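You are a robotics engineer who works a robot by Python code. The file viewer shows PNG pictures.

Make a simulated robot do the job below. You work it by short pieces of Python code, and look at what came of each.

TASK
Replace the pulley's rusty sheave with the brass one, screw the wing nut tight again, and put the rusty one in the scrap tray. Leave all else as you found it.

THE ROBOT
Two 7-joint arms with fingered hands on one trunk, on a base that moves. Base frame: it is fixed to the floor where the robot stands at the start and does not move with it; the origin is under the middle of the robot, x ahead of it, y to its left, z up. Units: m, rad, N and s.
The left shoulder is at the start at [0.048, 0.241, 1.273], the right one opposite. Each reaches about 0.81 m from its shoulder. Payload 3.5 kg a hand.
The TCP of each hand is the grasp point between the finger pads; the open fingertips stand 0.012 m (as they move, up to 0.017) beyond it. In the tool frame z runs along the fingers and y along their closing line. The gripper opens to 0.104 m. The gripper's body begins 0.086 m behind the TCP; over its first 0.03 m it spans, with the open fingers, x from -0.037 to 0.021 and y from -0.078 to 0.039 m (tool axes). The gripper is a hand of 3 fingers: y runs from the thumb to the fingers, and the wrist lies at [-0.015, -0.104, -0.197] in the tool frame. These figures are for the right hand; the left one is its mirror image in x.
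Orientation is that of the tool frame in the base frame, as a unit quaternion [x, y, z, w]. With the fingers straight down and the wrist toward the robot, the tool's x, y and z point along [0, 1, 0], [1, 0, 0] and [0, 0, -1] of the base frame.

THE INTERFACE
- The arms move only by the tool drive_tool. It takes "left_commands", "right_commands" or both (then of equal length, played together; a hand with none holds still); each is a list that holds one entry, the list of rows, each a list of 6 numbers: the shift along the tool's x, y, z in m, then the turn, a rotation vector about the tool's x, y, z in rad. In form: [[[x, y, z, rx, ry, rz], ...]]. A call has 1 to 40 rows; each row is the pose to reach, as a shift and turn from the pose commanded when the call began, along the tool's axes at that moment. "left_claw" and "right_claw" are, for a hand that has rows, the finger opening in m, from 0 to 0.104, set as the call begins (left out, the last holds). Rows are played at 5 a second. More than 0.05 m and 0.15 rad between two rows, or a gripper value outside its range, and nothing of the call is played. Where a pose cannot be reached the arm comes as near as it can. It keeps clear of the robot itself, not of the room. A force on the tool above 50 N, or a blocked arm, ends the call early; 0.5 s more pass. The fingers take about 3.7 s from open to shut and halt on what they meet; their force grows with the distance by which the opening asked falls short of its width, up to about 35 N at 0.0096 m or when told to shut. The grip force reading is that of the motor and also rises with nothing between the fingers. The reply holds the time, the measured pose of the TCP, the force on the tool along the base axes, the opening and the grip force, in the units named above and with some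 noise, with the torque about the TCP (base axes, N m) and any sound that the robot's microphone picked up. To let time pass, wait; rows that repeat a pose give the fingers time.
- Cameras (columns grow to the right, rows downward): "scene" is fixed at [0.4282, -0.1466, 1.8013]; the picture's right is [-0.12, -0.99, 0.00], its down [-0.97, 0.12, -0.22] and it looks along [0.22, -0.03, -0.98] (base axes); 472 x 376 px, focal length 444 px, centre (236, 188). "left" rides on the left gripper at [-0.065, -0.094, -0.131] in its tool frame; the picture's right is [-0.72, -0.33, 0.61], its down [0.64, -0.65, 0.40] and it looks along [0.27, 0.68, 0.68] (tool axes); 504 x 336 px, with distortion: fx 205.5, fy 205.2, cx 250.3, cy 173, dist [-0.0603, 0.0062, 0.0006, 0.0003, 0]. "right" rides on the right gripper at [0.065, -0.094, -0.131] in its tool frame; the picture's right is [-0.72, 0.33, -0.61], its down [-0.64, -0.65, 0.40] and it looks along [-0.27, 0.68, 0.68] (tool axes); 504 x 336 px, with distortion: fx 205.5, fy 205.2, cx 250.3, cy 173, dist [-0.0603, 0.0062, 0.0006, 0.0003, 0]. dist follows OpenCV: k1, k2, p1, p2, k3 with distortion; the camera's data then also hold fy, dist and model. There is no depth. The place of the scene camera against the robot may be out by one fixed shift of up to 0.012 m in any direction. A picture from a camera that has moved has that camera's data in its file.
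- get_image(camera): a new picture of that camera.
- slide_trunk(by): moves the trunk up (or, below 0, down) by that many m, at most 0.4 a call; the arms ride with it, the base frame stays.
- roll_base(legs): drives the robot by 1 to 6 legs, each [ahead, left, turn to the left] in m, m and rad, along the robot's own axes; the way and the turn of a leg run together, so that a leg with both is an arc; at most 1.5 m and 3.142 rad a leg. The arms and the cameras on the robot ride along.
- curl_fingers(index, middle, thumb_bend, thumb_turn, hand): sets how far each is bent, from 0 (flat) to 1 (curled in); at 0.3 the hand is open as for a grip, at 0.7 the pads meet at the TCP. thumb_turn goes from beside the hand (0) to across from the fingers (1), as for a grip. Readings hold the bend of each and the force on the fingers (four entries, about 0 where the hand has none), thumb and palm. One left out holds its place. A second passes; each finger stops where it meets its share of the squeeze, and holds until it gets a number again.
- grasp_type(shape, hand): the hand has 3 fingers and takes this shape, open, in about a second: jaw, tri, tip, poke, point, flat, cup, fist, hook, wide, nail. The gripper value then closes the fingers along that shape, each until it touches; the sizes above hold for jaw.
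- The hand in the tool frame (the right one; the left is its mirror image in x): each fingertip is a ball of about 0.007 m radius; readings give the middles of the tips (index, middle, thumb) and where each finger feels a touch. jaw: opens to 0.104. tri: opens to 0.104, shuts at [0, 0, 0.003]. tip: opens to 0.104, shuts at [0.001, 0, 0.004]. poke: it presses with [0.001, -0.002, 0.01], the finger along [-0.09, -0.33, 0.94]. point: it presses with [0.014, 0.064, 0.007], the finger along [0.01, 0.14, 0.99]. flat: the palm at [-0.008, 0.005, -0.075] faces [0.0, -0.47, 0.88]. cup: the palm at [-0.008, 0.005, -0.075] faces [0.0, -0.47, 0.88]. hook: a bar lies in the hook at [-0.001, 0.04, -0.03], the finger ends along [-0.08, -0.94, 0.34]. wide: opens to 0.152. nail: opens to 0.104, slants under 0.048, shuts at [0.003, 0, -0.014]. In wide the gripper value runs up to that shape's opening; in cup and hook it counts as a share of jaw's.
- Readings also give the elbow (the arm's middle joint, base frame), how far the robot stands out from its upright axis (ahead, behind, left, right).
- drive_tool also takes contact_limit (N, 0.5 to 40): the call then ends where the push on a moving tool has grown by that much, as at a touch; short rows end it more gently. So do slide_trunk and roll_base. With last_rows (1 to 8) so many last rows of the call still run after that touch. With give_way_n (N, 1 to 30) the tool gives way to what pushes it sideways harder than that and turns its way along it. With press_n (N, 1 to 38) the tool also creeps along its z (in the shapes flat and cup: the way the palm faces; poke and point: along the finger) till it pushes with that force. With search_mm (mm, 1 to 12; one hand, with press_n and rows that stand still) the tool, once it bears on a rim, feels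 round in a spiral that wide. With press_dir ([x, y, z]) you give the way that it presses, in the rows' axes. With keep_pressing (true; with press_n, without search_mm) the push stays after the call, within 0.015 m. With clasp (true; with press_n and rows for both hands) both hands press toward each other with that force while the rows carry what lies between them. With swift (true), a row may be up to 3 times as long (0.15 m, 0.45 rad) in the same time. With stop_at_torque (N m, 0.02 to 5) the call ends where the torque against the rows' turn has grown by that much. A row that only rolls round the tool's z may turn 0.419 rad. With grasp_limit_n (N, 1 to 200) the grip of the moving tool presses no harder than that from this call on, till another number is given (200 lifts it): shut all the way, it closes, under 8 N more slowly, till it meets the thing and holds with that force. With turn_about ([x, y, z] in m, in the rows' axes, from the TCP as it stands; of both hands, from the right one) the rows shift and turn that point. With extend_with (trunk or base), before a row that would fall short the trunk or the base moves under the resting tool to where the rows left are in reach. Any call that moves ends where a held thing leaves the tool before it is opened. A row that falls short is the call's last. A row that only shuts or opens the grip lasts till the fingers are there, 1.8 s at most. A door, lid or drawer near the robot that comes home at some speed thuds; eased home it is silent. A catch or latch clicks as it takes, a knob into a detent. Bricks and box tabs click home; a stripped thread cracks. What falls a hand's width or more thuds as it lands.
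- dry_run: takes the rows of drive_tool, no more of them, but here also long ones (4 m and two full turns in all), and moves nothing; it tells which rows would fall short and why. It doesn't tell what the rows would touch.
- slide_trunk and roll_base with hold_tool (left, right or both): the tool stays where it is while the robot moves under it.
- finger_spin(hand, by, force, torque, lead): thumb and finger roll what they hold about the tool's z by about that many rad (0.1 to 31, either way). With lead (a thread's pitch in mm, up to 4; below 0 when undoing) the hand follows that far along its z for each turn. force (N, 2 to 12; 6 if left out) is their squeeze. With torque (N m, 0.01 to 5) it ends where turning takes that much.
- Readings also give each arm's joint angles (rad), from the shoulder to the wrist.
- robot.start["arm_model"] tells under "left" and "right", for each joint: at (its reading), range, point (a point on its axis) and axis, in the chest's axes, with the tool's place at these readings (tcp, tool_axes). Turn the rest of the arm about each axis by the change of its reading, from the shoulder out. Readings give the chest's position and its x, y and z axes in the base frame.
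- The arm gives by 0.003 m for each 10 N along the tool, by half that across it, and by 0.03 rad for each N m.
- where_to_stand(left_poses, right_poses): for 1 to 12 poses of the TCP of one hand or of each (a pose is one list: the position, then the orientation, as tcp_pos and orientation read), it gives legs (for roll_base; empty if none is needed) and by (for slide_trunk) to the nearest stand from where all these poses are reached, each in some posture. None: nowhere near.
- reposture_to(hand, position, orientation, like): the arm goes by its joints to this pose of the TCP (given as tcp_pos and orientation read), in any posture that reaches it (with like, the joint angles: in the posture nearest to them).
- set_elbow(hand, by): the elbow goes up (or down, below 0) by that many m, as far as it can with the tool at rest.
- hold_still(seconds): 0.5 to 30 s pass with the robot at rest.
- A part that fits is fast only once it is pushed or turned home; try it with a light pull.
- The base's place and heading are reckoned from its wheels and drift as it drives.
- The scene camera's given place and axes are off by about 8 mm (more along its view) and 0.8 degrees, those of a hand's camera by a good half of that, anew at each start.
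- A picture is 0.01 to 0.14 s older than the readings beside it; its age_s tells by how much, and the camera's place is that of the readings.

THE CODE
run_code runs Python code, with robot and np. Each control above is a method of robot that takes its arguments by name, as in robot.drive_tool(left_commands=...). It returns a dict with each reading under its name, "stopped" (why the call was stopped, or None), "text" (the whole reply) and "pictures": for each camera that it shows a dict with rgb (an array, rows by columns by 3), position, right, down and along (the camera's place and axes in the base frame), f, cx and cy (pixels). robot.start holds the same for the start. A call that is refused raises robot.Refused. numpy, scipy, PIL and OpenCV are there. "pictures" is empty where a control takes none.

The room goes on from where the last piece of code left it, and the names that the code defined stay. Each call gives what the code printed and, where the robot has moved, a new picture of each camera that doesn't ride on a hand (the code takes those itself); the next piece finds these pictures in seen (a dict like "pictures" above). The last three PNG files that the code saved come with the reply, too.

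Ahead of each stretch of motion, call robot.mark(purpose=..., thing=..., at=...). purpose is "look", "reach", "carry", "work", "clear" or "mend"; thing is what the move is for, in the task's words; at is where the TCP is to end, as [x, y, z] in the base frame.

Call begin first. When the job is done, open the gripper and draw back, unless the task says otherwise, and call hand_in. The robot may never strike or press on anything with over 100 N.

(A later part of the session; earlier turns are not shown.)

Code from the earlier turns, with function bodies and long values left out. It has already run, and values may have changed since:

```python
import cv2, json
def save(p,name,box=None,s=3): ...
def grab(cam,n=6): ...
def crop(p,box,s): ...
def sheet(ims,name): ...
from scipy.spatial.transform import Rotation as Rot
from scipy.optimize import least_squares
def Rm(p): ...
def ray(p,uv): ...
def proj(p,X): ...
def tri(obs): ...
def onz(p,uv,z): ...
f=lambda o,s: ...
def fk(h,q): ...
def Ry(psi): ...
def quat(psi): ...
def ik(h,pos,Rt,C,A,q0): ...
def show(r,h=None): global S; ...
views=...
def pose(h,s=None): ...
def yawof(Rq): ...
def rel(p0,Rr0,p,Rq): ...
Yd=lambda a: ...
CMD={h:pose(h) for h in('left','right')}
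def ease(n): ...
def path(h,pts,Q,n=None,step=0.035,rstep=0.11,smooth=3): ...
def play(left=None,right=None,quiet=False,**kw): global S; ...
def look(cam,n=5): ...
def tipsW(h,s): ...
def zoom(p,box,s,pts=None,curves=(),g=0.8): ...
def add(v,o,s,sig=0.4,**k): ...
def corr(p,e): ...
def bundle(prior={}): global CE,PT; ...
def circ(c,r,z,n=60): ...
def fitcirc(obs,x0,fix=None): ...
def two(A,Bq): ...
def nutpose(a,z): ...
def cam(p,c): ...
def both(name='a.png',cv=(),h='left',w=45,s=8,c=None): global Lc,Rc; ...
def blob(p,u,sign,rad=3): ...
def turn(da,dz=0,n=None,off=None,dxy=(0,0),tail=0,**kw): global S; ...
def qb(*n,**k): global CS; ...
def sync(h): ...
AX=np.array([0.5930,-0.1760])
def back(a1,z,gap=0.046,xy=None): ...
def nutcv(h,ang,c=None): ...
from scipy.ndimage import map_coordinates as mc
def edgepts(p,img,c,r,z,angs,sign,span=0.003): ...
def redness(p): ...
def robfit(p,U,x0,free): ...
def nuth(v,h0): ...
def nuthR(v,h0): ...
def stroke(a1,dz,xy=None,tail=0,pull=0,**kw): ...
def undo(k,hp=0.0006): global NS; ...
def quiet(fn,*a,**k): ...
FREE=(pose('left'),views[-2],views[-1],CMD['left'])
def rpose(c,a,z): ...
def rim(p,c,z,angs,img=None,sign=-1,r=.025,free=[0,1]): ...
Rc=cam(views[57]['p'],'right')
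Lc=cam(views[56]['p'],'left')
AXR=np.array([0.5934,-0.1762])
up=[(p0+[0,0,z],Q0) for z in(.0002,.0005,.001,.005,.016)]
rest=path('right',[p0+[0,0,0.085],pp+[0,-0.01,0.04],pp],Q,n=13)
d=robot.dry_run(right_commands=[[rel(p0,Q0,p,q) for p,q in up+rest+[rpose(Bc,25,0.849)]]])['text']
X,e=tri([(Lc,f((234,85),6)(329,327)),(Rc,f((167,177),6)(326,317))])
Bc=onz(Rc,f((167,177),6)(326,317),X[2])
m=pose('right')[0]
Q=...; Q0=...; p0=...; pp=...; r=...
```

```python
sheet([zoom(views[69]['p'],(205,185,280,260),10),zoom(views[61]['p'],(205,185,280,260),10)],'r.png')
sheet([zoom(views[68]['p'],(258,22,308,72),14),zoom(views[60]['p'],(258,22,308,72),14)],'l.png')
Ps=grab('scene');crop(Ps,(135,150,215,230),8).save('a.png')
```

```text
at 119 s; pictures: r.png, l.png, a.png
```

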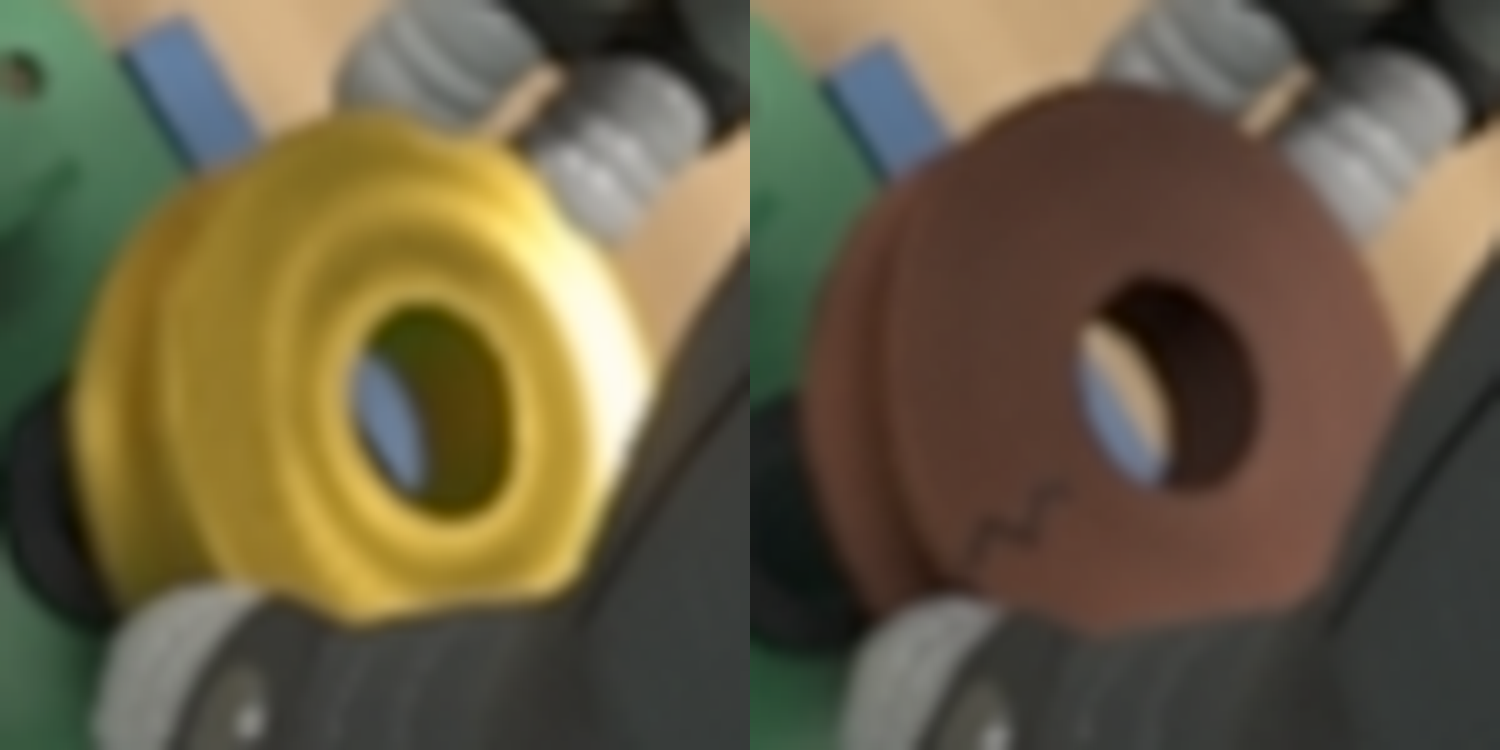

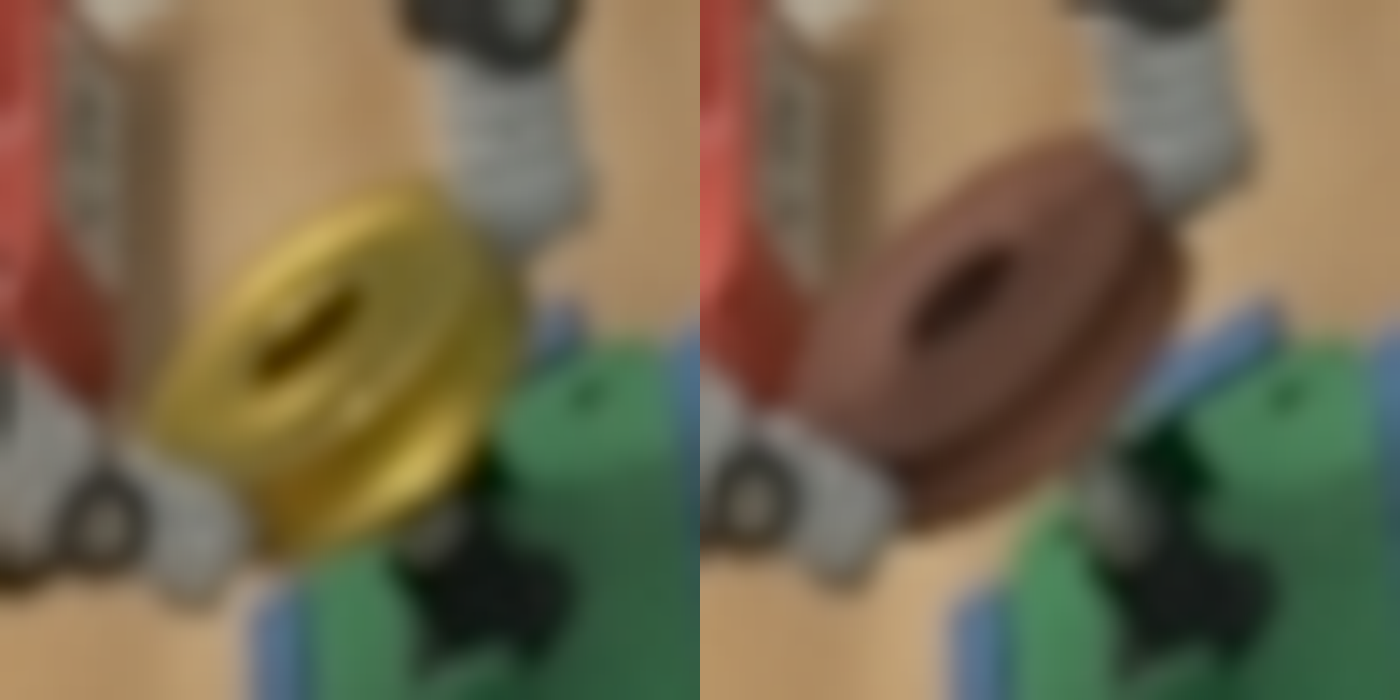

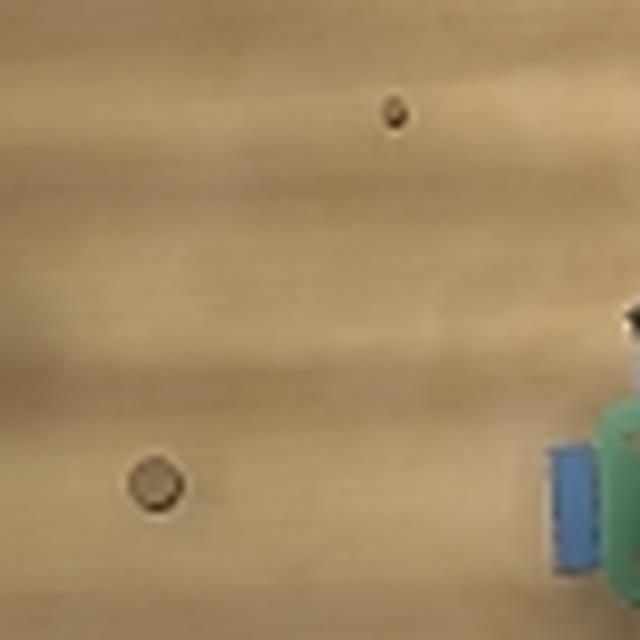

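```python
def circ3(c,n,r,N=240):
    n=n/np.linalg.norm(n);a=np.cross(n,[0,1,0]);a/=np.linalg.norm(a);b=np.cross(n,a);t=np.linspace(0,2*np.pi,N)[:,None]
    return c+r*(np.cos(t)*a+np.sin(t)*b)
def sdist(U,C):
    o=[]
    for u in U:
        i=np.linalg.norm(C[:-1]-u,axis=1).argmin();t=C[i+1]-C[i-1 if i else -2];t/=np.linalg.norm(t);d=u-C[i];o.append(t[0]*d[1]-t[1]*d[0])
    return np.array(o)
def shv(x):
    n=np.array([x[3],x[4],1]);n/=np.linalg.norm(n);c=x[:3]
    return dict(to=circ3(c,n,x[7]),th=circ3(c,n,x[6]),bo=circ3(c-n*x[5],n,x[7]),bh=circ3(c-n*x[5],n,x[6]))
def fitsh(pr,dr,pl,dl,x0):
    def res(x):
        C=shv(x);o=[sdist(U,proj(pr,C[k]))/0.4 for k,U in dr.items()]+[sdist(np.array(U)+x[8:10],proj(pl,C[k]))/0.4 for k,U in dl.items()]
        return np.concatenate(o+[x[8:10]/1.0,[(x[5]-.013)/.0005,(x[7]-.025)/.0002]])
    s=least_squares(res,x0,x_scale=[1e-3]*3+[.02,.02]+[1e-3]*3+[1,1]);return s.x,np.sqrt(np.mean(s.fun**2))
a=f((205,185),10);b=f((258,22),14);M=lambda g,d:{k:[g(*u) for u in v] for k,v in d.items()}
br=M(a,dict(to=[(163,340),(175,430),(215,550),(190,240),(245,160),(300,122),(360,108),(500,150),(550,205),(615,280),(650,365)],th=[(352,390),(368,328),(420,299),(470,318),(505,365),(518,430),(500,495),(455,521),(405,503),(368,455)],bo=[(68,420),(85,320),(130,235),(185,183),(80,520),(115,615)],bh=[(385,358),(412,395),(427,450),(422,485)]))
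bl=M(b,dict(to=[(145,425),(200,320),(290,230),(400,178),(470,225),(440,320),(350,415),(240,470)],bo=[(525,300),(500,420),(430,500),(350,545),(280,560)]))
rr=M(a,dict(to=[(135,330),(148,440),(185,540),(165,210),(215,140),(280,100),(360,82),(450,107),(530,160),(600,255),(650,360)],th=[(328,355),(350,298),(400,274),(460,295),(497,345),(510,400),(493,465),(440,492),(385,472),(345,420)],bo=[(52,400),(70,290),(130,195),(70,500),(125,610)],bh=[(360,325),(400,370),(420,430),(412,475)]))
rl=M(b,dict(to=[(95,390),(160,280),(260,180),(370,130),(440,190),(400,290),(300,400),(180,450)],bo=[(490,260),(455,370),(380,450),(300,510),(220,532)]))
x0=np.r_[AXR,.888,0,0,.013,.0077,.025,0,0]
xb,e=fitsh(cam(views[69]['p'],'right'),br,cam(views[68]['p'],'left'),bl,x0);print('brass',xb,e)
xr,e=fitsh(cam(views[61]['p'],'right'),rr,cam(views[60]['p'],'left'),rl,x0);print('rusty',xr,e)
for i in(57,59,61,69):
    p=cam(views[i]['p'],'right');H={k:onz(p,blob(p,proj(p,PT[k])[0],-1,3),.8365) for k in('TL','BL','BR')};print(i,H,(H['TL']+H['BR'])/2)
print('seated centre',onz(cam(views[59]['p'],'right'),f((194,175),7)(373,338),.853))
sheet([zoom(cam(views[69]['p'],'right'),(205,185,280,260),9,curves=shv(xb).values()),zoom(cam(views[68]['p'],'left'),(258,22,308,72),13,curves=shv(xb).values())],'r.png')
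```

```text
brass [ 0.5934 -0.1789  0.8868  0.0196 -0.0088  0.0133  0.0087  0.0249  0.509  -0.0591] 1.1792073424831908
rusty [ 0.595  -0.1762  0.8929  0.0075  0.0283  0.0124  0.0086  0.0248  0.7523  1.2601] 0.7120108480853518
57 {'TL': array([ 0.6121, -0.138 ,  0.8365]), 'BL': array([ 0.5781, -0.1364,  0.8365]), 'BR': array([ 0.5726, -0.2196,  0.8365])} [ 0.5924 -0.1788  0.8365]
59 {'TL': array([ 0.6131, -0.1375,  0.8365]), 'BL': array([ 0.5795, -0.1358,  0.8365]), 'BR': array([ 0.5789, -0.2149,  0.8365])} [ 0.596  -0.1762  0.8365]
61 {'TL': array([ 0.613 , -0.1379,  0.8365]), 'BL': array([ 0.5792, -0.1358,  0.8365]), 'BR': array([ 0.5748, -0.2146,  0.8365])} [ 0.5939 -0.1763  0.8365]
69 {'TL': array([ 0.6141, -0.1381,  0.8365]), 'BL': array([ 0.5803, -0.1361,  0.8365]), 'BR': array([ 0.5755, -0.2153,  0.8365])} [ 0.5948 -0.1767  0.8365]
seated centre [ 0.5944 -0.1758  0.853 ]
at 119 s; pictures: r.png
```

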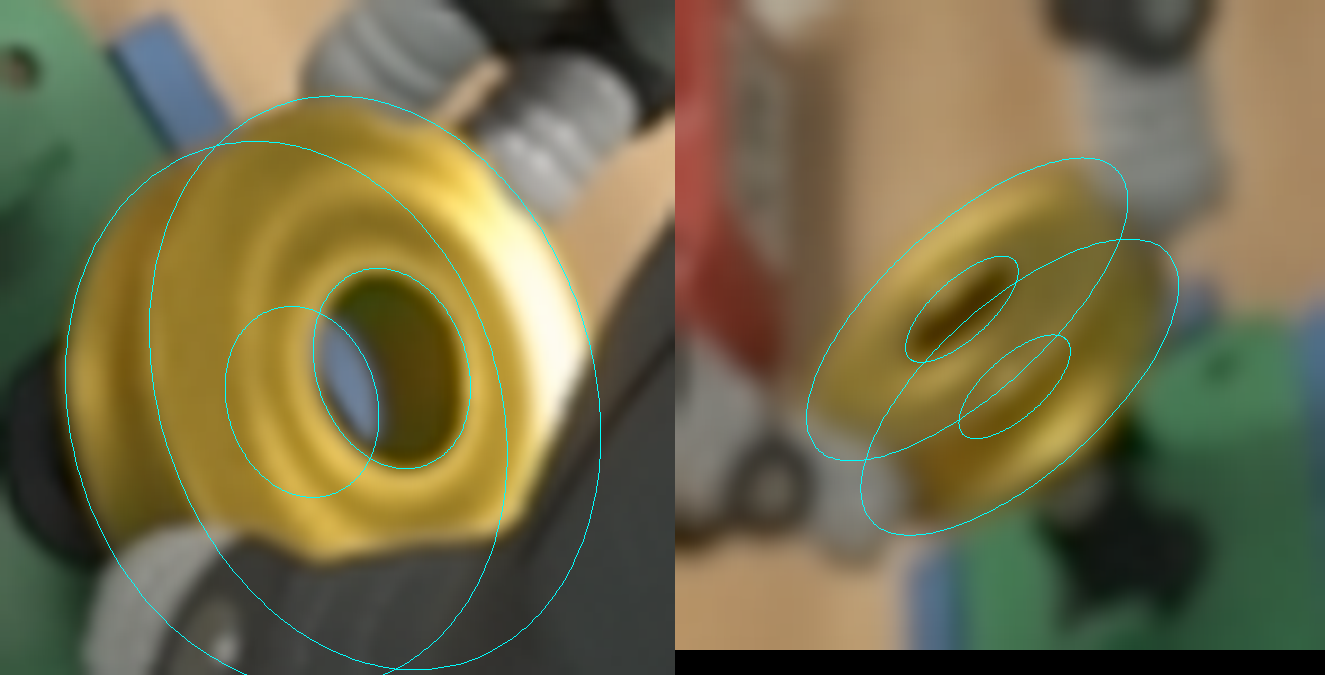

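```python
p0,Q0=CMD['right'];d=np.array([0.001,0.0021,0])
r=play(right=[(p0+d*k+[0,0,z],Q0) for k,z in((.6,-.003),(1,-.008),(1,-.013),(1,-.0175))])
both(h='right',c=np.r_[AXR,.865],w=38,s=10)
```

```text
t 120.4 stopped None
right [0.5958, -0.1713, 0.8696] yaw 20.0 z [ 0.002 -0.001] F [-0.1, -0.2, 0.5] M [-0.02, 0.02, 0.01] gap 0.0383 grip 20.4
   ff [11.6, 8.6, 0.0, 0.0, 19.5, 0.0] tips [[0.0062, 0.0259, 0.004], [-0.011, 0.0274, 0.0036], [-0.0003, -0.029, 0.0036]]
box (248, 18, 324, 94) view 72
box (207, 192, 283, 268) view 72
at 120 s; pictures: scene, a.png
```

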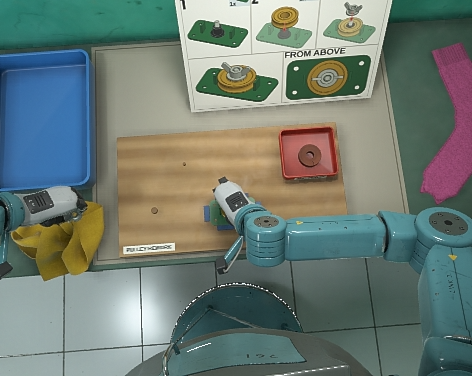

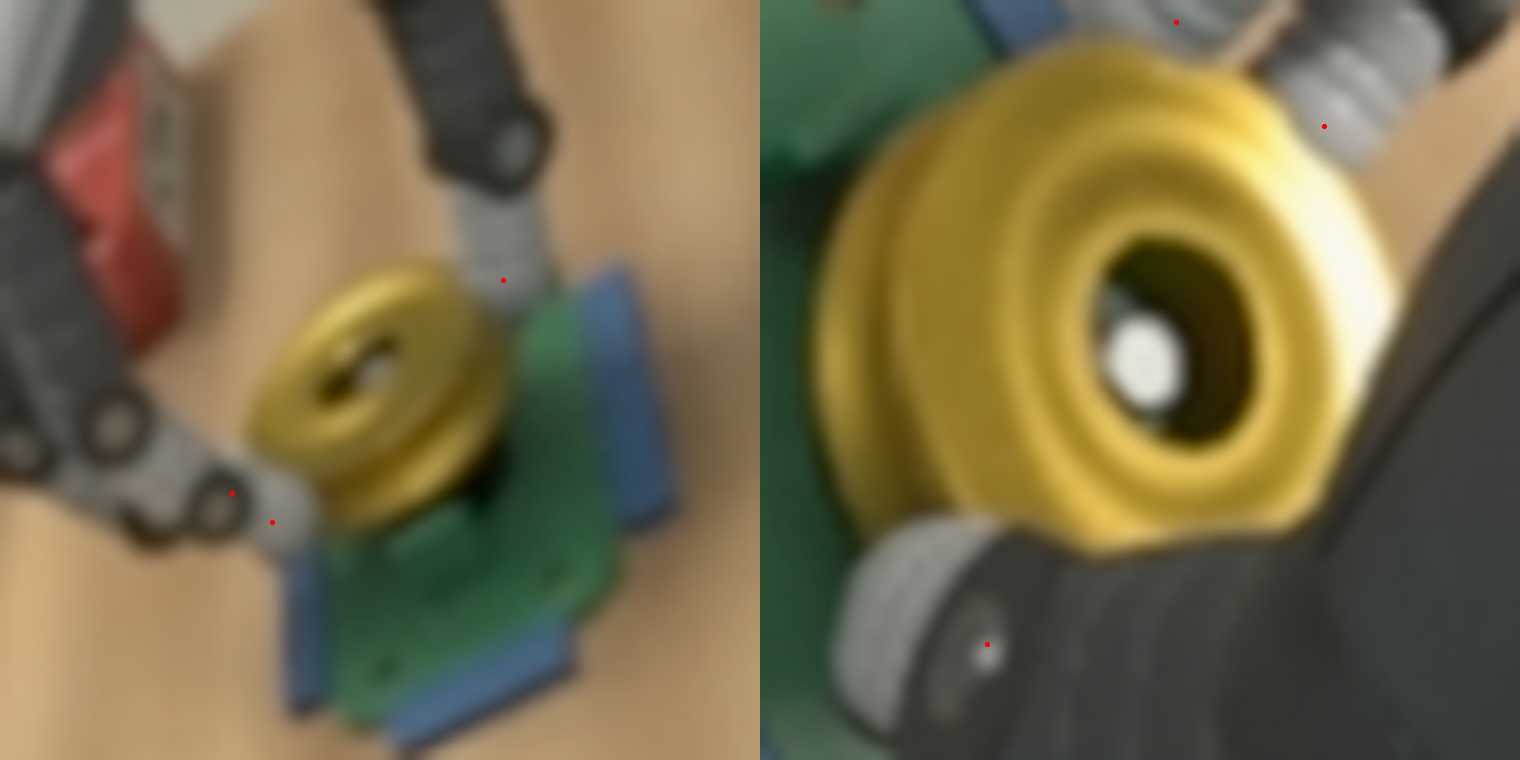

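```python
a=f((207,192),10)
sp=onz(Rc,a(386,360),0.8655)
Tp,TQ=pose('right',views[69]['S']);ct=TQ.T@(xb[:3]-Tp);cw=pose('right')[0]+pose('right')[1]@ct
print('stud',sp,'bore',cw,onz(Rc,a(415,342),cw[2]))
d=np.r_[(sp-cw)[:2],0];print(d)
if np.linalg.norm(d)<0.0035:
    p0,Q0=CMD['right']
    r=play(right=[(p0+d+[0,0,z],Q0) for z in(-.0005,-.002,-.004,-.006,-.009,-.012,-.015,-.017,-.0185)],contact_limit=4)
    both(h='right',c=np.r_[AXR,.855],w=45,s=8)
```

```text
stud [ 0.5945 -0.1756  0.8655] bore [ 0.5961 -0.1766  0.869 ] [ 0.5952 -0.1752  0.869 ]
[-0.0016  0.001   0.    ]
t 122.7 stopped stopped in row 9 (right hand): the force on the tool changed by as much as was asked; the commanded pose now lies on the row's line, as far along as the tool got
right [0.592, -0.1705, 0.8534] yaw 20.0 z [ 0.002 -0.001] F [-0.1, -0.4, 0.3] M [-0.01, 0.01, 0.02] gap 0.0383 grip 19.9
   ff [11.6, 8.6, 0.0, 0.0, 19.7, 0.0] tips [[0.0066, 0.0248, 0.0043], [-0.0111, 0.0281, 0.003], [-0.0003, -0.029, 0.0036]]
box (244, 16, 334, 106) view 74
box (205, 180, 295, 270) view 74
at 123 s; pictures: scene, a.png
```

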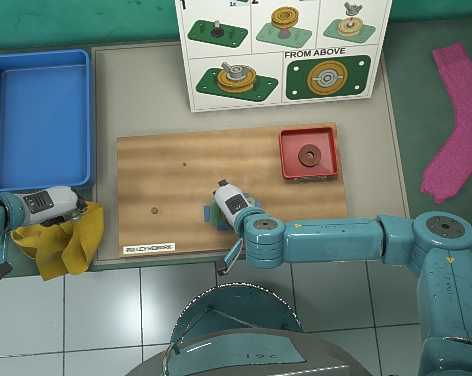

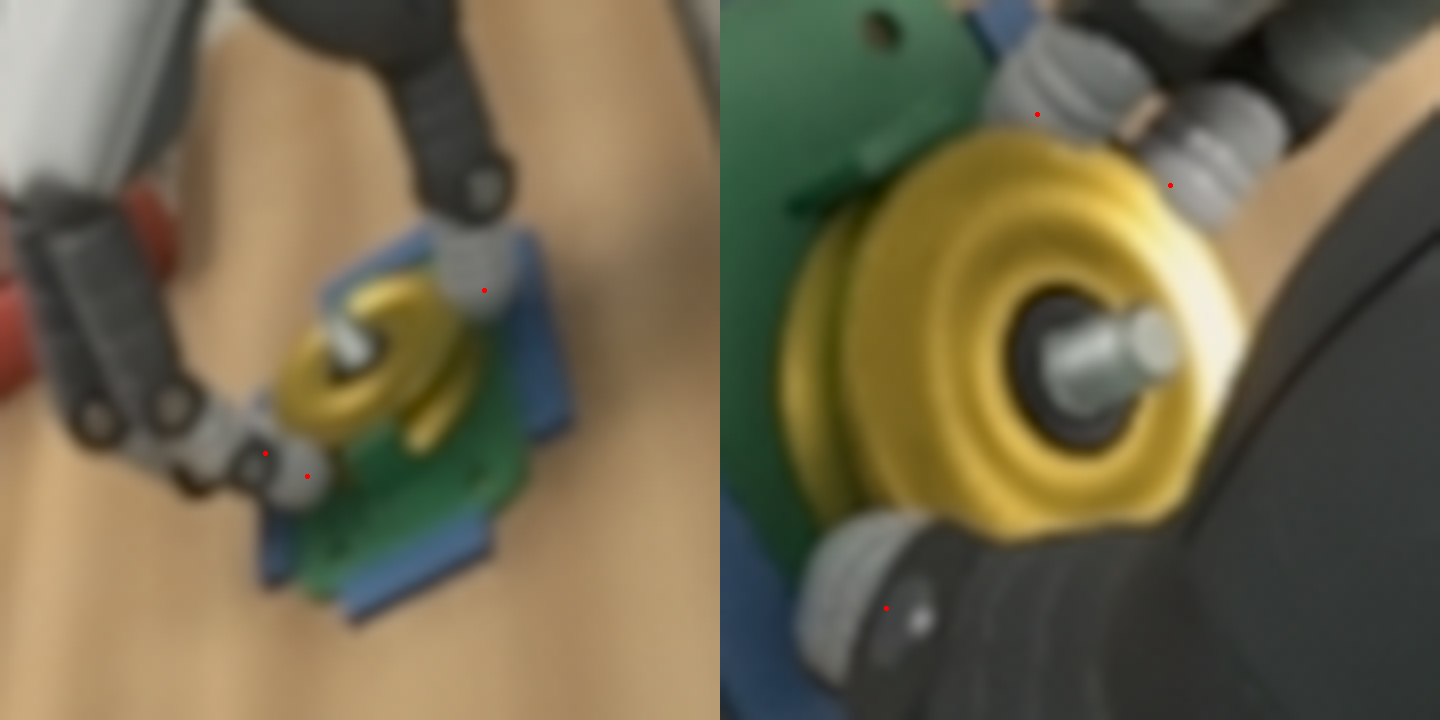

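```python
CMD['right']=(pose('right')[0],Yd(20));p0,Q0=CMD['right']
robot.mark(purpose='clear',thing='brass sheave',at=[0.57,-0.41,0.94])
r=play(right=[(p0+[0,0,z],Q0) for z in(.0002,.0004,.0008,.005,.016)],right_claw=0.064)
if r['right_finger_gap']>0.055 and not r['stopped']:
    robot.mark(purpose='carry',thing='wing nut',at=[0.594,-0.1755,0.874])
    rt=path('right',[p0+[0,0,0.075],[0.57,-0.41,0.94]],Yd(20),n=11);rt+=[rt[-1]]*4
    h=FREE[3][0].copy();h[2]=0.887
    r=play(left=path('left',[h+[0,0,0.055],h],Yd(30),n=15),right=rt)
both(cv=[circ(AX,.0248,.853)])
sheet([zoom(v['p'],(220,185,290,250),10) for v in (FREE[1],views[-2])],'l.png')
```

```text
t 125.2 stopped None
right [0.5929, -0.1701, 0.8705] yaw 20.0 z [ 0.002 -0.001] F [-0.5, -0.8, -0.5] M [0.01, 0.0, 0.0] gap 0.0658 grip 0.1
   ff [0.1, 0.0, 0.0, 0.1, 0.1, 0.0] tips [[0.0056, 0.0382, 0.004], [-0.011, 0.039, 0.0034], [-0.0005, -0.0412, 0.0033]]
t 128.7 stopped None
left [0.5952, -0.1758, 0.8879] yaw 30.3 z [0.002 0.003] F [0.6, 1.1, -1.0] M [0.02, 0.02, -0.02] gap 0.0098 grip 3.6
   ff [4.2, 0.0, 0.0, 0.0, 4.2, 0.0] tips [[-0.0008, 0.0119, 0.0053], [0.0088, -0.0028, -0.0573], [0.0002, -0.0153, 0.003]]
t 128.7 stopped None
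right [0.571, -0.4109, 0.9388] yaw 20.0 z [ 0.002 -0.001] F [-0.5, -0.1, -0.5] M [-0.04, 0.03, 0.0] gap 0.0658 grip 0.0
   ff [0.1, 0.0, 0.1, 0.0, 0.1, 0.0] tips [[0.0056, 0.0382, 0.004], [-0.011, 0.039, 0.0034], [-0.0005, -0.0412, 0.0033]]
box (224, 176, 314, 266) view 76
box (56, 10, 146, 100) view 76
at 129 s; pictures: scene, a.png, l.png
```

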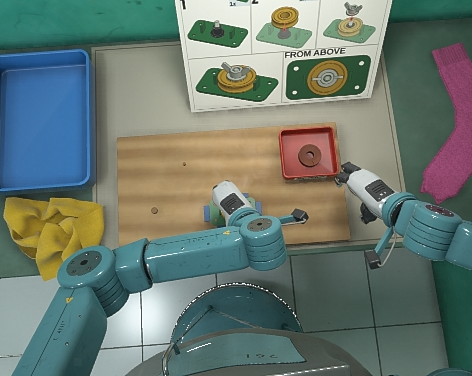

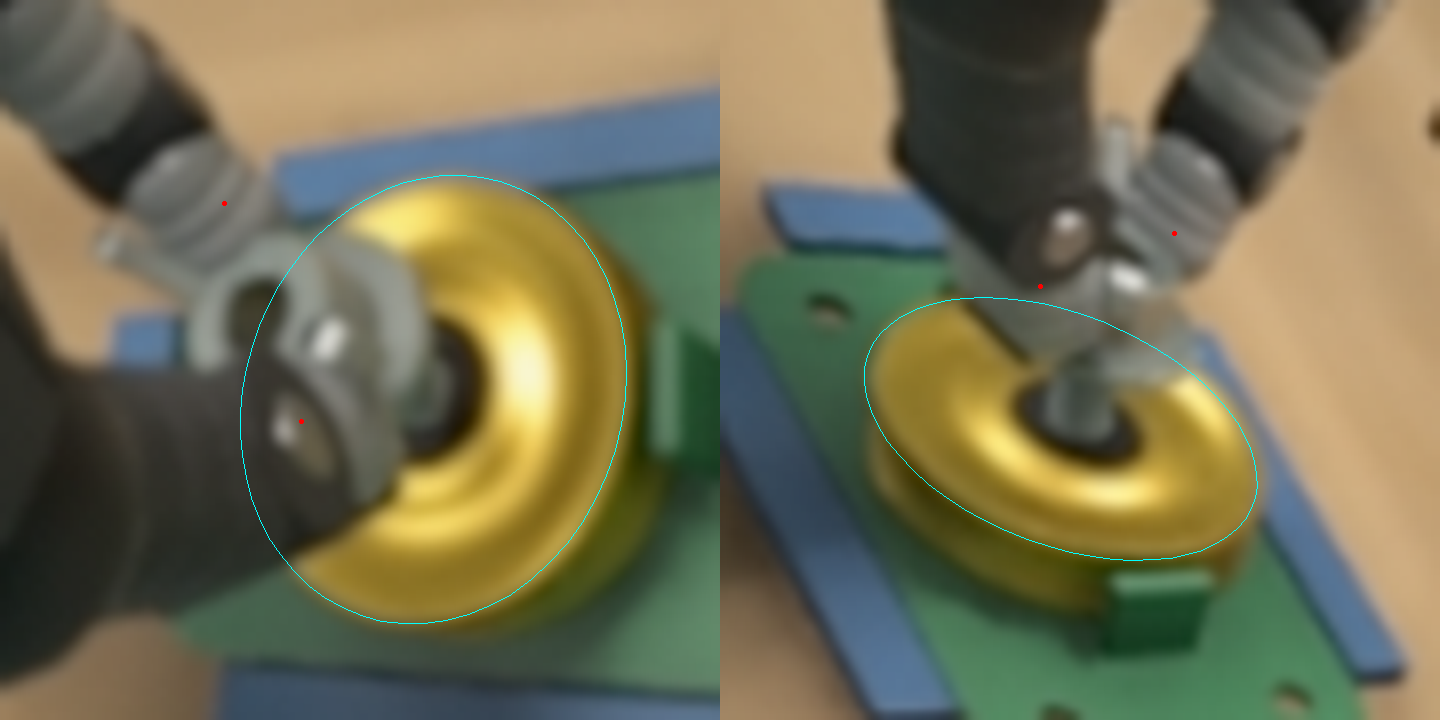

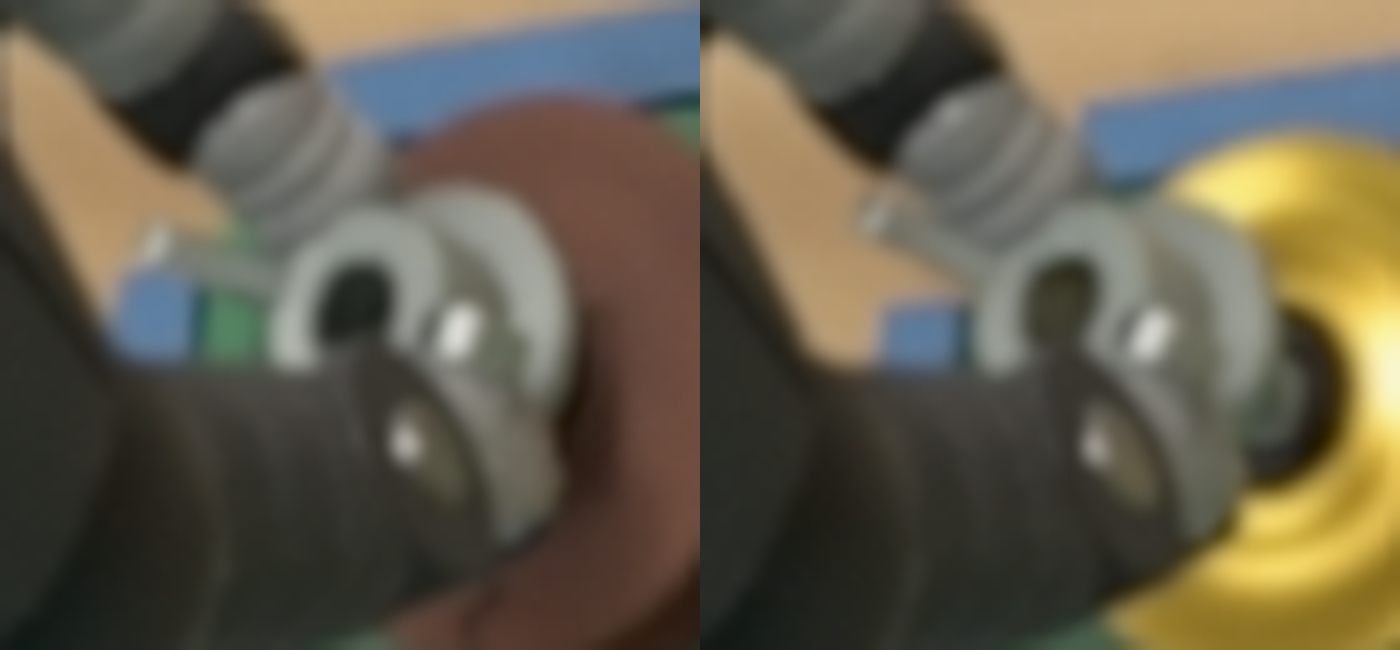

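```python
sheet([zoom(FREE[2]['p'],(78,20,128,80),14),zoom(views[75]['p'],(78,20,128,80),14)],'r.png')
def nutm(x):
    Rn=Rot.from_rotvec([x[3],x[4],0]).as_matrix()@Rot.from_rotvec([0,0,x[5]]).as_matrix();c=x[:3];n=Rn[:,2]
    return dict(w1=c+Rn@[.0163,0,.0200],w2=c+Rn@[-.0163,0,.0200],ho=c+n*.013),dict(fl=circ3(c+n*.0015,n,.0132),hub=circ3(c+n*.013,n,.0085))
def fitnut(obs,x0):
    def res(x):
        Pn,C=nutm(x);o=[x[6:8]/0.7]
        for j,(p,d) in enumerate(obs):
            for k,U in d.items():
                U=np.array(U)+(x[6:8] if j else 0)
                o.append((proj(p,Pn[k])[0]-U[0])/.4 if k in Pn else sdist(U,proj(p,C[k]))/.5)
        return np.concatenate(o)
    s=least_squares(res,x0,x_scale=[1e-3]*3+[.03]*3+[1,1]);return s.x,np.sqrt(np.mean(s.fun**2))
a=f((220,185),10)
o1=[(cam(FREE[1]['p'],'left'),M(a,dict(w1=[(157,245)],w2=[(458,332)],ho=[(355,305)],fl=[(410,198),(460,180),(515,200),(560,250),(578,320),(570,380),(553,420)],hub=[(272,335),(290,268),(335,222),(380,207),(425,232),(445,280)]))),
    (cam(FREE[2]['p'],'right'),M(f((57,11),8),dict(w1=[(363,178)],w2=[(390,343)],fl=[(465,395),(450,428),(405,441),(365,436)])))]
o2=[(cam(views[74]['p'],'left'),M(a,dict(w1=[(177,217)],w2=[(453,333)],ho=[(362,300)],fl=[(445,193),(490,200),(540,235),(570,285),(578,335),(560,385),(537,410)],hub=[(275,335),(298,268),(345,218),(390,198),(430,225),(447,275)]))),
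    (cam(views[75]['p'],'right'),M(f((56,10),8),dict(w1=[(398,128)],w2=[(405,275)],fl=[(480,345),(460,375),(420,385)])))]
x1,e=fitnut(o1,np.r_[AX,.8615,0,0,1.15,0,0]);print(x1,e)
x2,e=fitnut(o2,np.r_[AX,.871,0,0,1.15,0,0]);print(x2,e)
for i in(54,55,74,75):
    p=cam(views[i]['p'],views[i]['cam']);print(i,{k:onz(p,blob(p,proj(p,PT[k])[0],-1,3),.8365) for k in('TR','BR')})
sheet([zoom(o[0][0],(220,185,290,250),10,list(nutm(x)[0].values()),nutm(x)[1].values()) for o,x in((o1,x1),(o2,x2))],'l.png')
```

```text
[ 0.5926 -0.1778  0.8617 -0.035  -0.0167  1.2255  0.169   1.1214] 0.6359823104656253
[ 0.5937 -0.1739  0.8675 -0.0212  0.0718  1.1397 -1.2169  1.9352] 1.0706606234250307
54 {'TR': array([ 0.6091, -0.2158,  0.8365]), 'BR': array([ 0.5755, -0.2136,  0.8365])}
55 {'TR': array([ 0.6099, -0.2134,  0.8365]), 'BR': array([ 0.5755, -0.2127,  0.8365])}
74 {'TR': array([ 0.6079, -0.2157,  0.8365]), 'BR': array([ 0.5743, -0.2135,  0.8365])}
75 {'TR': array([ 0.6099, -0.2143,  0.8365]), 'BR': array([ 0.5757, -0.2127,  0.8365])}
at 129 s; pictures: r.png, l.png
```

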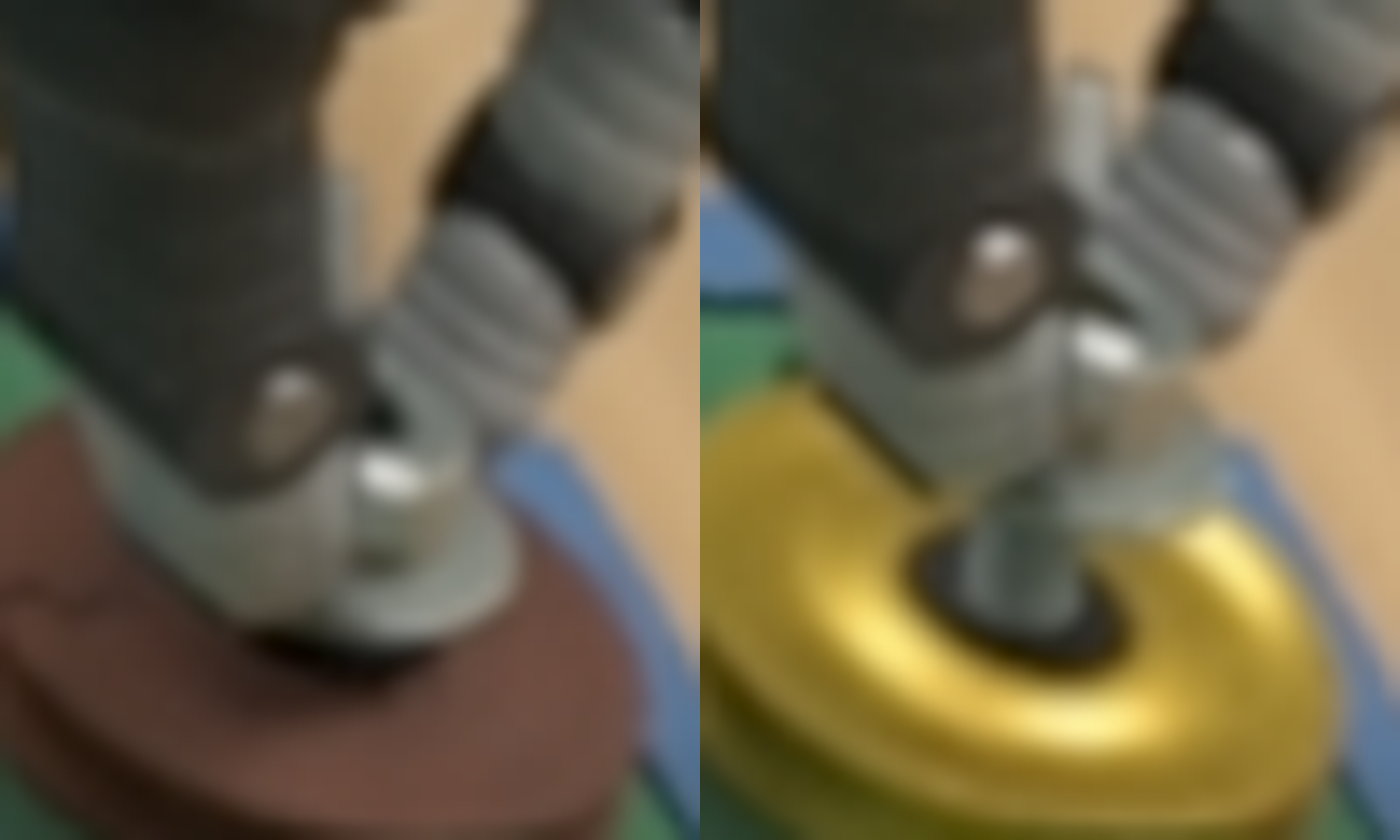

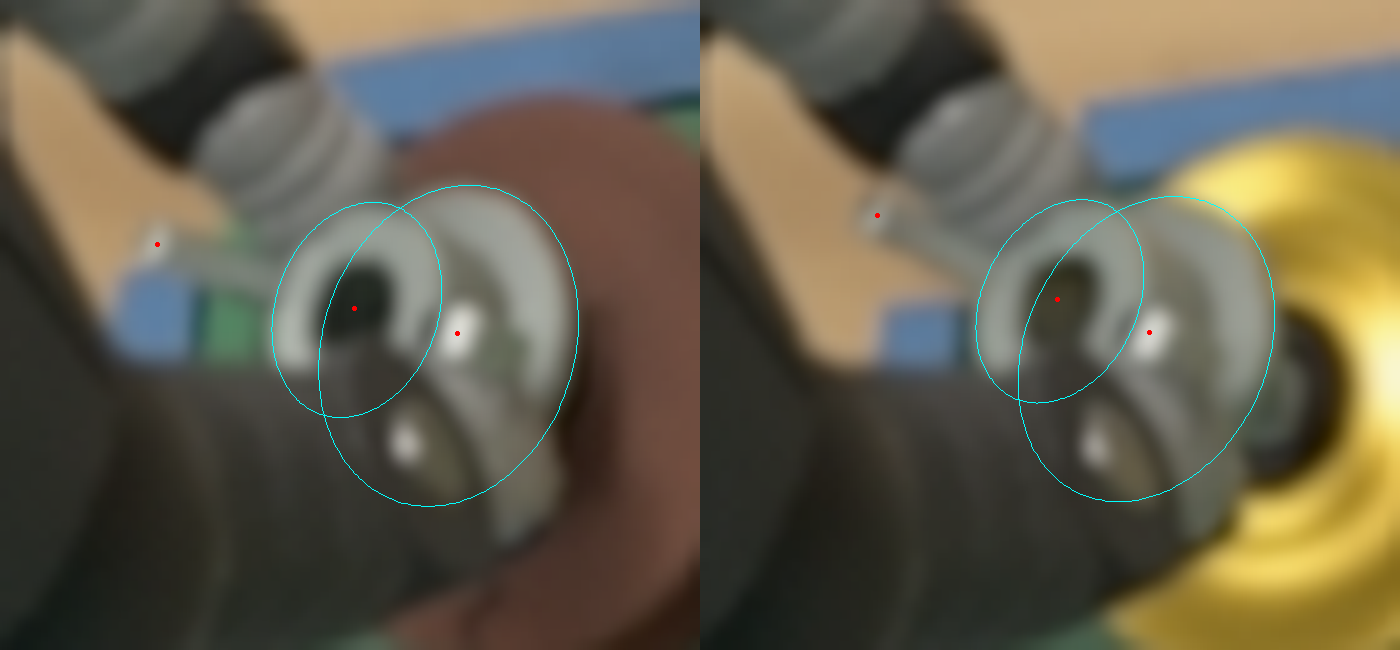

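```python
def planeshift(pa,pb,z=.8375):
    gx,gy=np.meshgrid(np.arange(.548,.634,.0005),np.arange(-.246,-.211,.0005));X=np.c_[gx.ravel(),gy.ravel(),np.full(gx.size,z)]
    I=[mc(redness(p),[proj(p,X)[:,1]-.5,proj(p,X)[:,0]-.5],order=1).reshape(gx.shape).astype('float32') for p in(pa,pb)]
    return cv2.findTransformECC(I[0],I[1],np.eye(2,3,dtype='float32'),cv2.MOTION_TRANSLATION,(3,100,1e-6),None,1)[1][:,2]*.0005
cl=lambda i:cam(views[i]['p'],views[i]['cam'])
for i in(52,54,74):
    s=planeshift(cl(54),cl(i));T=views[i]['p'];Mq=Rm(T)
    # TCP from the picture's own camera data
    p_,Q_=pose('left',views[i]['S']);print(i,'shift',s,'tcp rel',p_[:2]-s,p_[2])
s=planeshift(cl(55),cl(75));a=f((78,20),14)
print('right',s,onz(cl(75),a(300,247),.882+.0104)-onz(cl(55),a(288,385),.882)-np.r_[s,0],onz(cl(75),a(408,348),.8815+.0104)-onz(cl(55),a(390,476),.8815)-np.r_[s,0])
Tp,TQ=pose('left',views[54]['S']);hubt=TQ.T@(nutm(x1)[0]['ho']-Tp)
Tp,TQ=pose('left');hw=Tp+TQ@hubt
def fit2(obs,x0):
    def res(x):
        Pn,C=nutm(x);o=[x[6:8]/1.0,(Pn['ho']-hw)/.0003]
        for j,(p,d) in enumerate(obs):
            for k,U in d.items():
                U=np.array(U)+(x[6:8] if j else 0)
                o.append((proj(p,Pn[k])[0]-U[0])/.4 if k in Pn else sdist(U,proj(p,C[k]))/.8)
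        return np.concatenate(o)
    s=least_squares(res,x0,x_scale=[1e-3]*3+[.03]*3+[1,1]);return s.x,np.sqrt(np.mean(s.fun**2))
print(hubt,fit2(o2,x2))
```

```text
52 shift [-0.0002  0.0023] tcp rel [ 0.5946 -0.1779] 0.8746
54 shift [-0.  0.] tcp rel [ 0.5945 -0.1752] 0.8775
74 shift [-0.0011  0.0008] tcp rel [ 0.5963 -0.1766] 0.8879
right [-0.     -0.0004] [0.0013 0.0015 0.0104] [0.0013 0.0009 0.0104]
[-0.0008 -0.0029  0.0028] (array([ 0.5917, -0.1779,  0.8723, -0.0349,  0.0916,  1.1371, -0.529 ,  1.0519]), np.float64(0.9732104557631598))
at 129 s; pictures: none, as the robot has not moved
```

```python
p0,Q0=CMD['left'];piv=np.array([-0.001,-0.003,0.0158]);b0=p0+Q0@piv
def tp(t,dx,dz):
    Q=Rot.from_rotvec([0.2*t,-t,0]).as_matrix()@Q0;return b0+[dx,0,dz]-Q@piv,Q
tr=[tp(.03,0,-.002),tp(.065,0,-.004),tp(.065,0,-.006),tp(.065,0,-.008),tp(.065,0,-.010),tp(.06,0,-.012),tp(.05,0,-.0135),tp(.04,-.0002,-.015),tp(.03,-.0004,-.0165)]
r=play(left=tr,contact_limit=2)
both(cv=[circ(AX,.0134,.8558+.0045)])
```

```text
t 131.0 stopped stopped in row 9 (left hand): the force on the tool changed by as much as was asked; the commanded pose now lies on the row's line, as far along as the tool got
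left [0.5954, -0.176, 0.8746] yaw 30.0 z [0.047 0.014] F [0.5, -0.5, -0.5] M [-0.03, 0.0, 0.01] gap 0.0105 grip 4.4
   ff [4.7, 0.0, 0.1, 0.0, 4.4, 0.0] tips [[-0.0018, 0.0117, 0.0034], [0.0087, -0.0033, -0.0542], [-0.0003, -0.0155, 0.0024]]
box (215, 172, 305, 262) view 78
box (56, 10, 146, 100) view 78
at 131 s; pictures: scene, a.png
```

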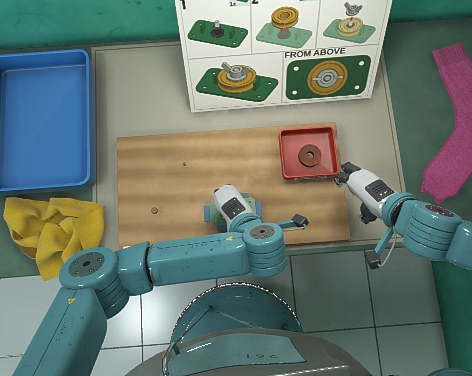

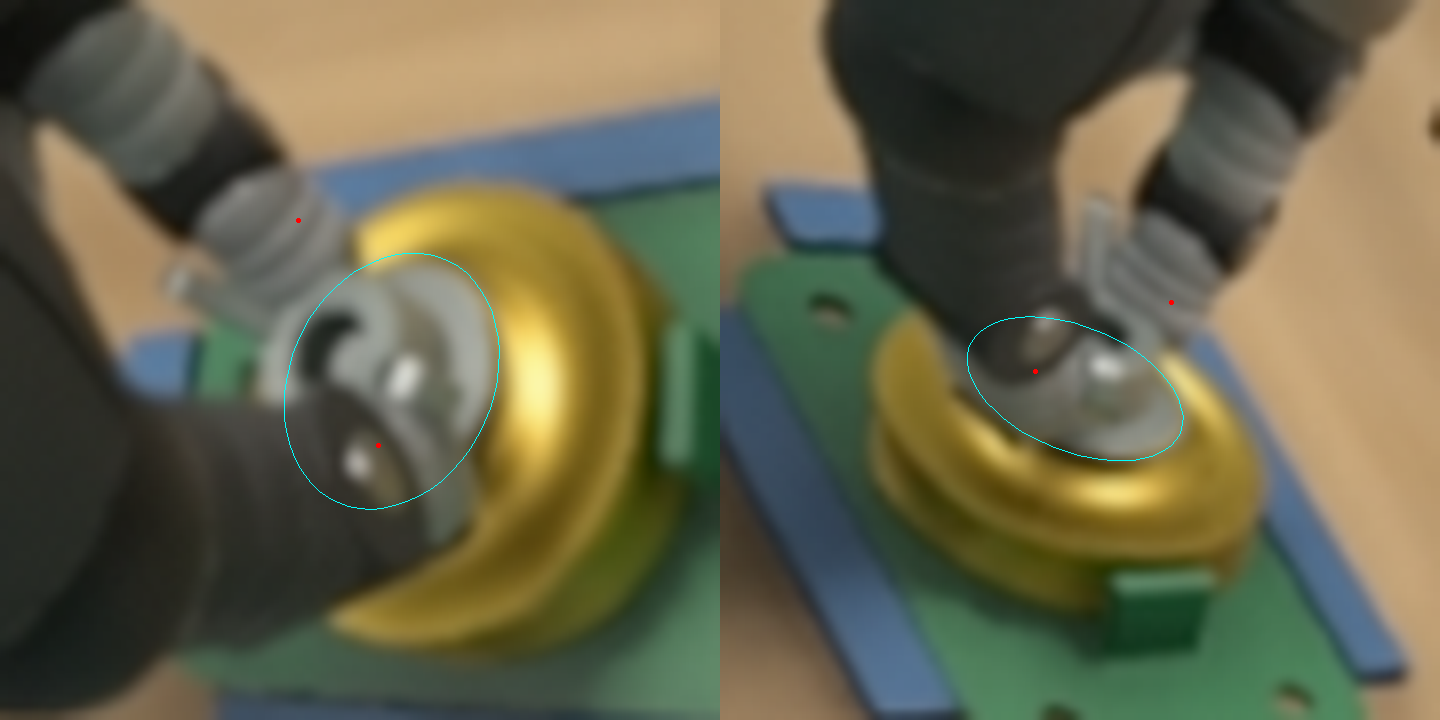

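```python
robot.mark(purpose='work',thing='wing nut',at=[0.5935,-0.176,0.869])
CMD['left']=(pose('left')[0]-[0.0012,0,0.0006],tp(.047,0,0)[1]);p0=CMD['left'][0]
AX=np.array([0.5930,-0.1760])
p1=np.r_[AX,p0[2]-0.0013];p2=p1-[0,0,0.0006]
tr=[((p0+p1)/2,Rot.from_rotvec([.004,-.022,0]).as_matrix()@Yd(29)),(p1,Yd(24))]+[(p1+(p2-p1)*x,Yd(24-179*x)) for x in ease(12)]
r=play(left=tr,left_claw=0.0,grasp_limit_n=8,stop_at_torque=0.2);print(r.get('left_touch'),r['text'].split('\n')[0],r['text'].split('\n')[-1])
both('l.png',cv=nutcv(.004,60))
if not r['stopped']:
    r=play(left=[(p2+[0,0,0.0025],Yd(-155))]*3);print(r['left_mean force'])
    both(cv=nutcv(.004,60))
```

```text
t 136.0 stopped None
left [0.5937, -0.1763, 0.8737] yaw -155.2 z [-0.007 -0.   ] F [0.2, -3.4, 0.0] M [-0.04, 0.03, 0.01] gap 0.0106 grip 8.0
   ff [8.3, 0.0, 0.1, 0.0, 6.4, 0.0] tips [[-0.0018, 0.0117, 0.0034], [0.0083, -0.0029, -0.0578], [-0.0006, -0.0134, 0.0032]]
[[-0.0005, 0.0076, 0.0041], None, [0.0004, -0.0083, 0.0027]] t: 136.0 chest axes: [[0.9969, -0.0006, -0.079], [0.0006, 1.0, 0.0003], [0.079, -0.0003, 0.9969]]
box (214, 170, 304, 260) view 80
box (56, 10, 146, 100) view 80
t 136.7 stopped None
left [0.593, -0.1765, 0.8744] yaw -155.3 z [-0.008  0.003] F [-0.4, -2.7, -1.7] M [-0.01, 0.0, 0.05] gap 0.0107 grip 8.0
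   ff [8.1, 0.0, 0.1, 0.0, 6.4, 0.0] tips [[-0.0018, 0.0117, 0.0034], [0.0083, -0.0029, -0.0578], [-0.0006, -0.0134, 0.0032]]
[-0.7, -3.15, -1.52]
box (215, 174, 305, 264) view 82
box (56, 10, 146, 100) view 82
at 137 s; pictures: scene, l.png, a.png
```

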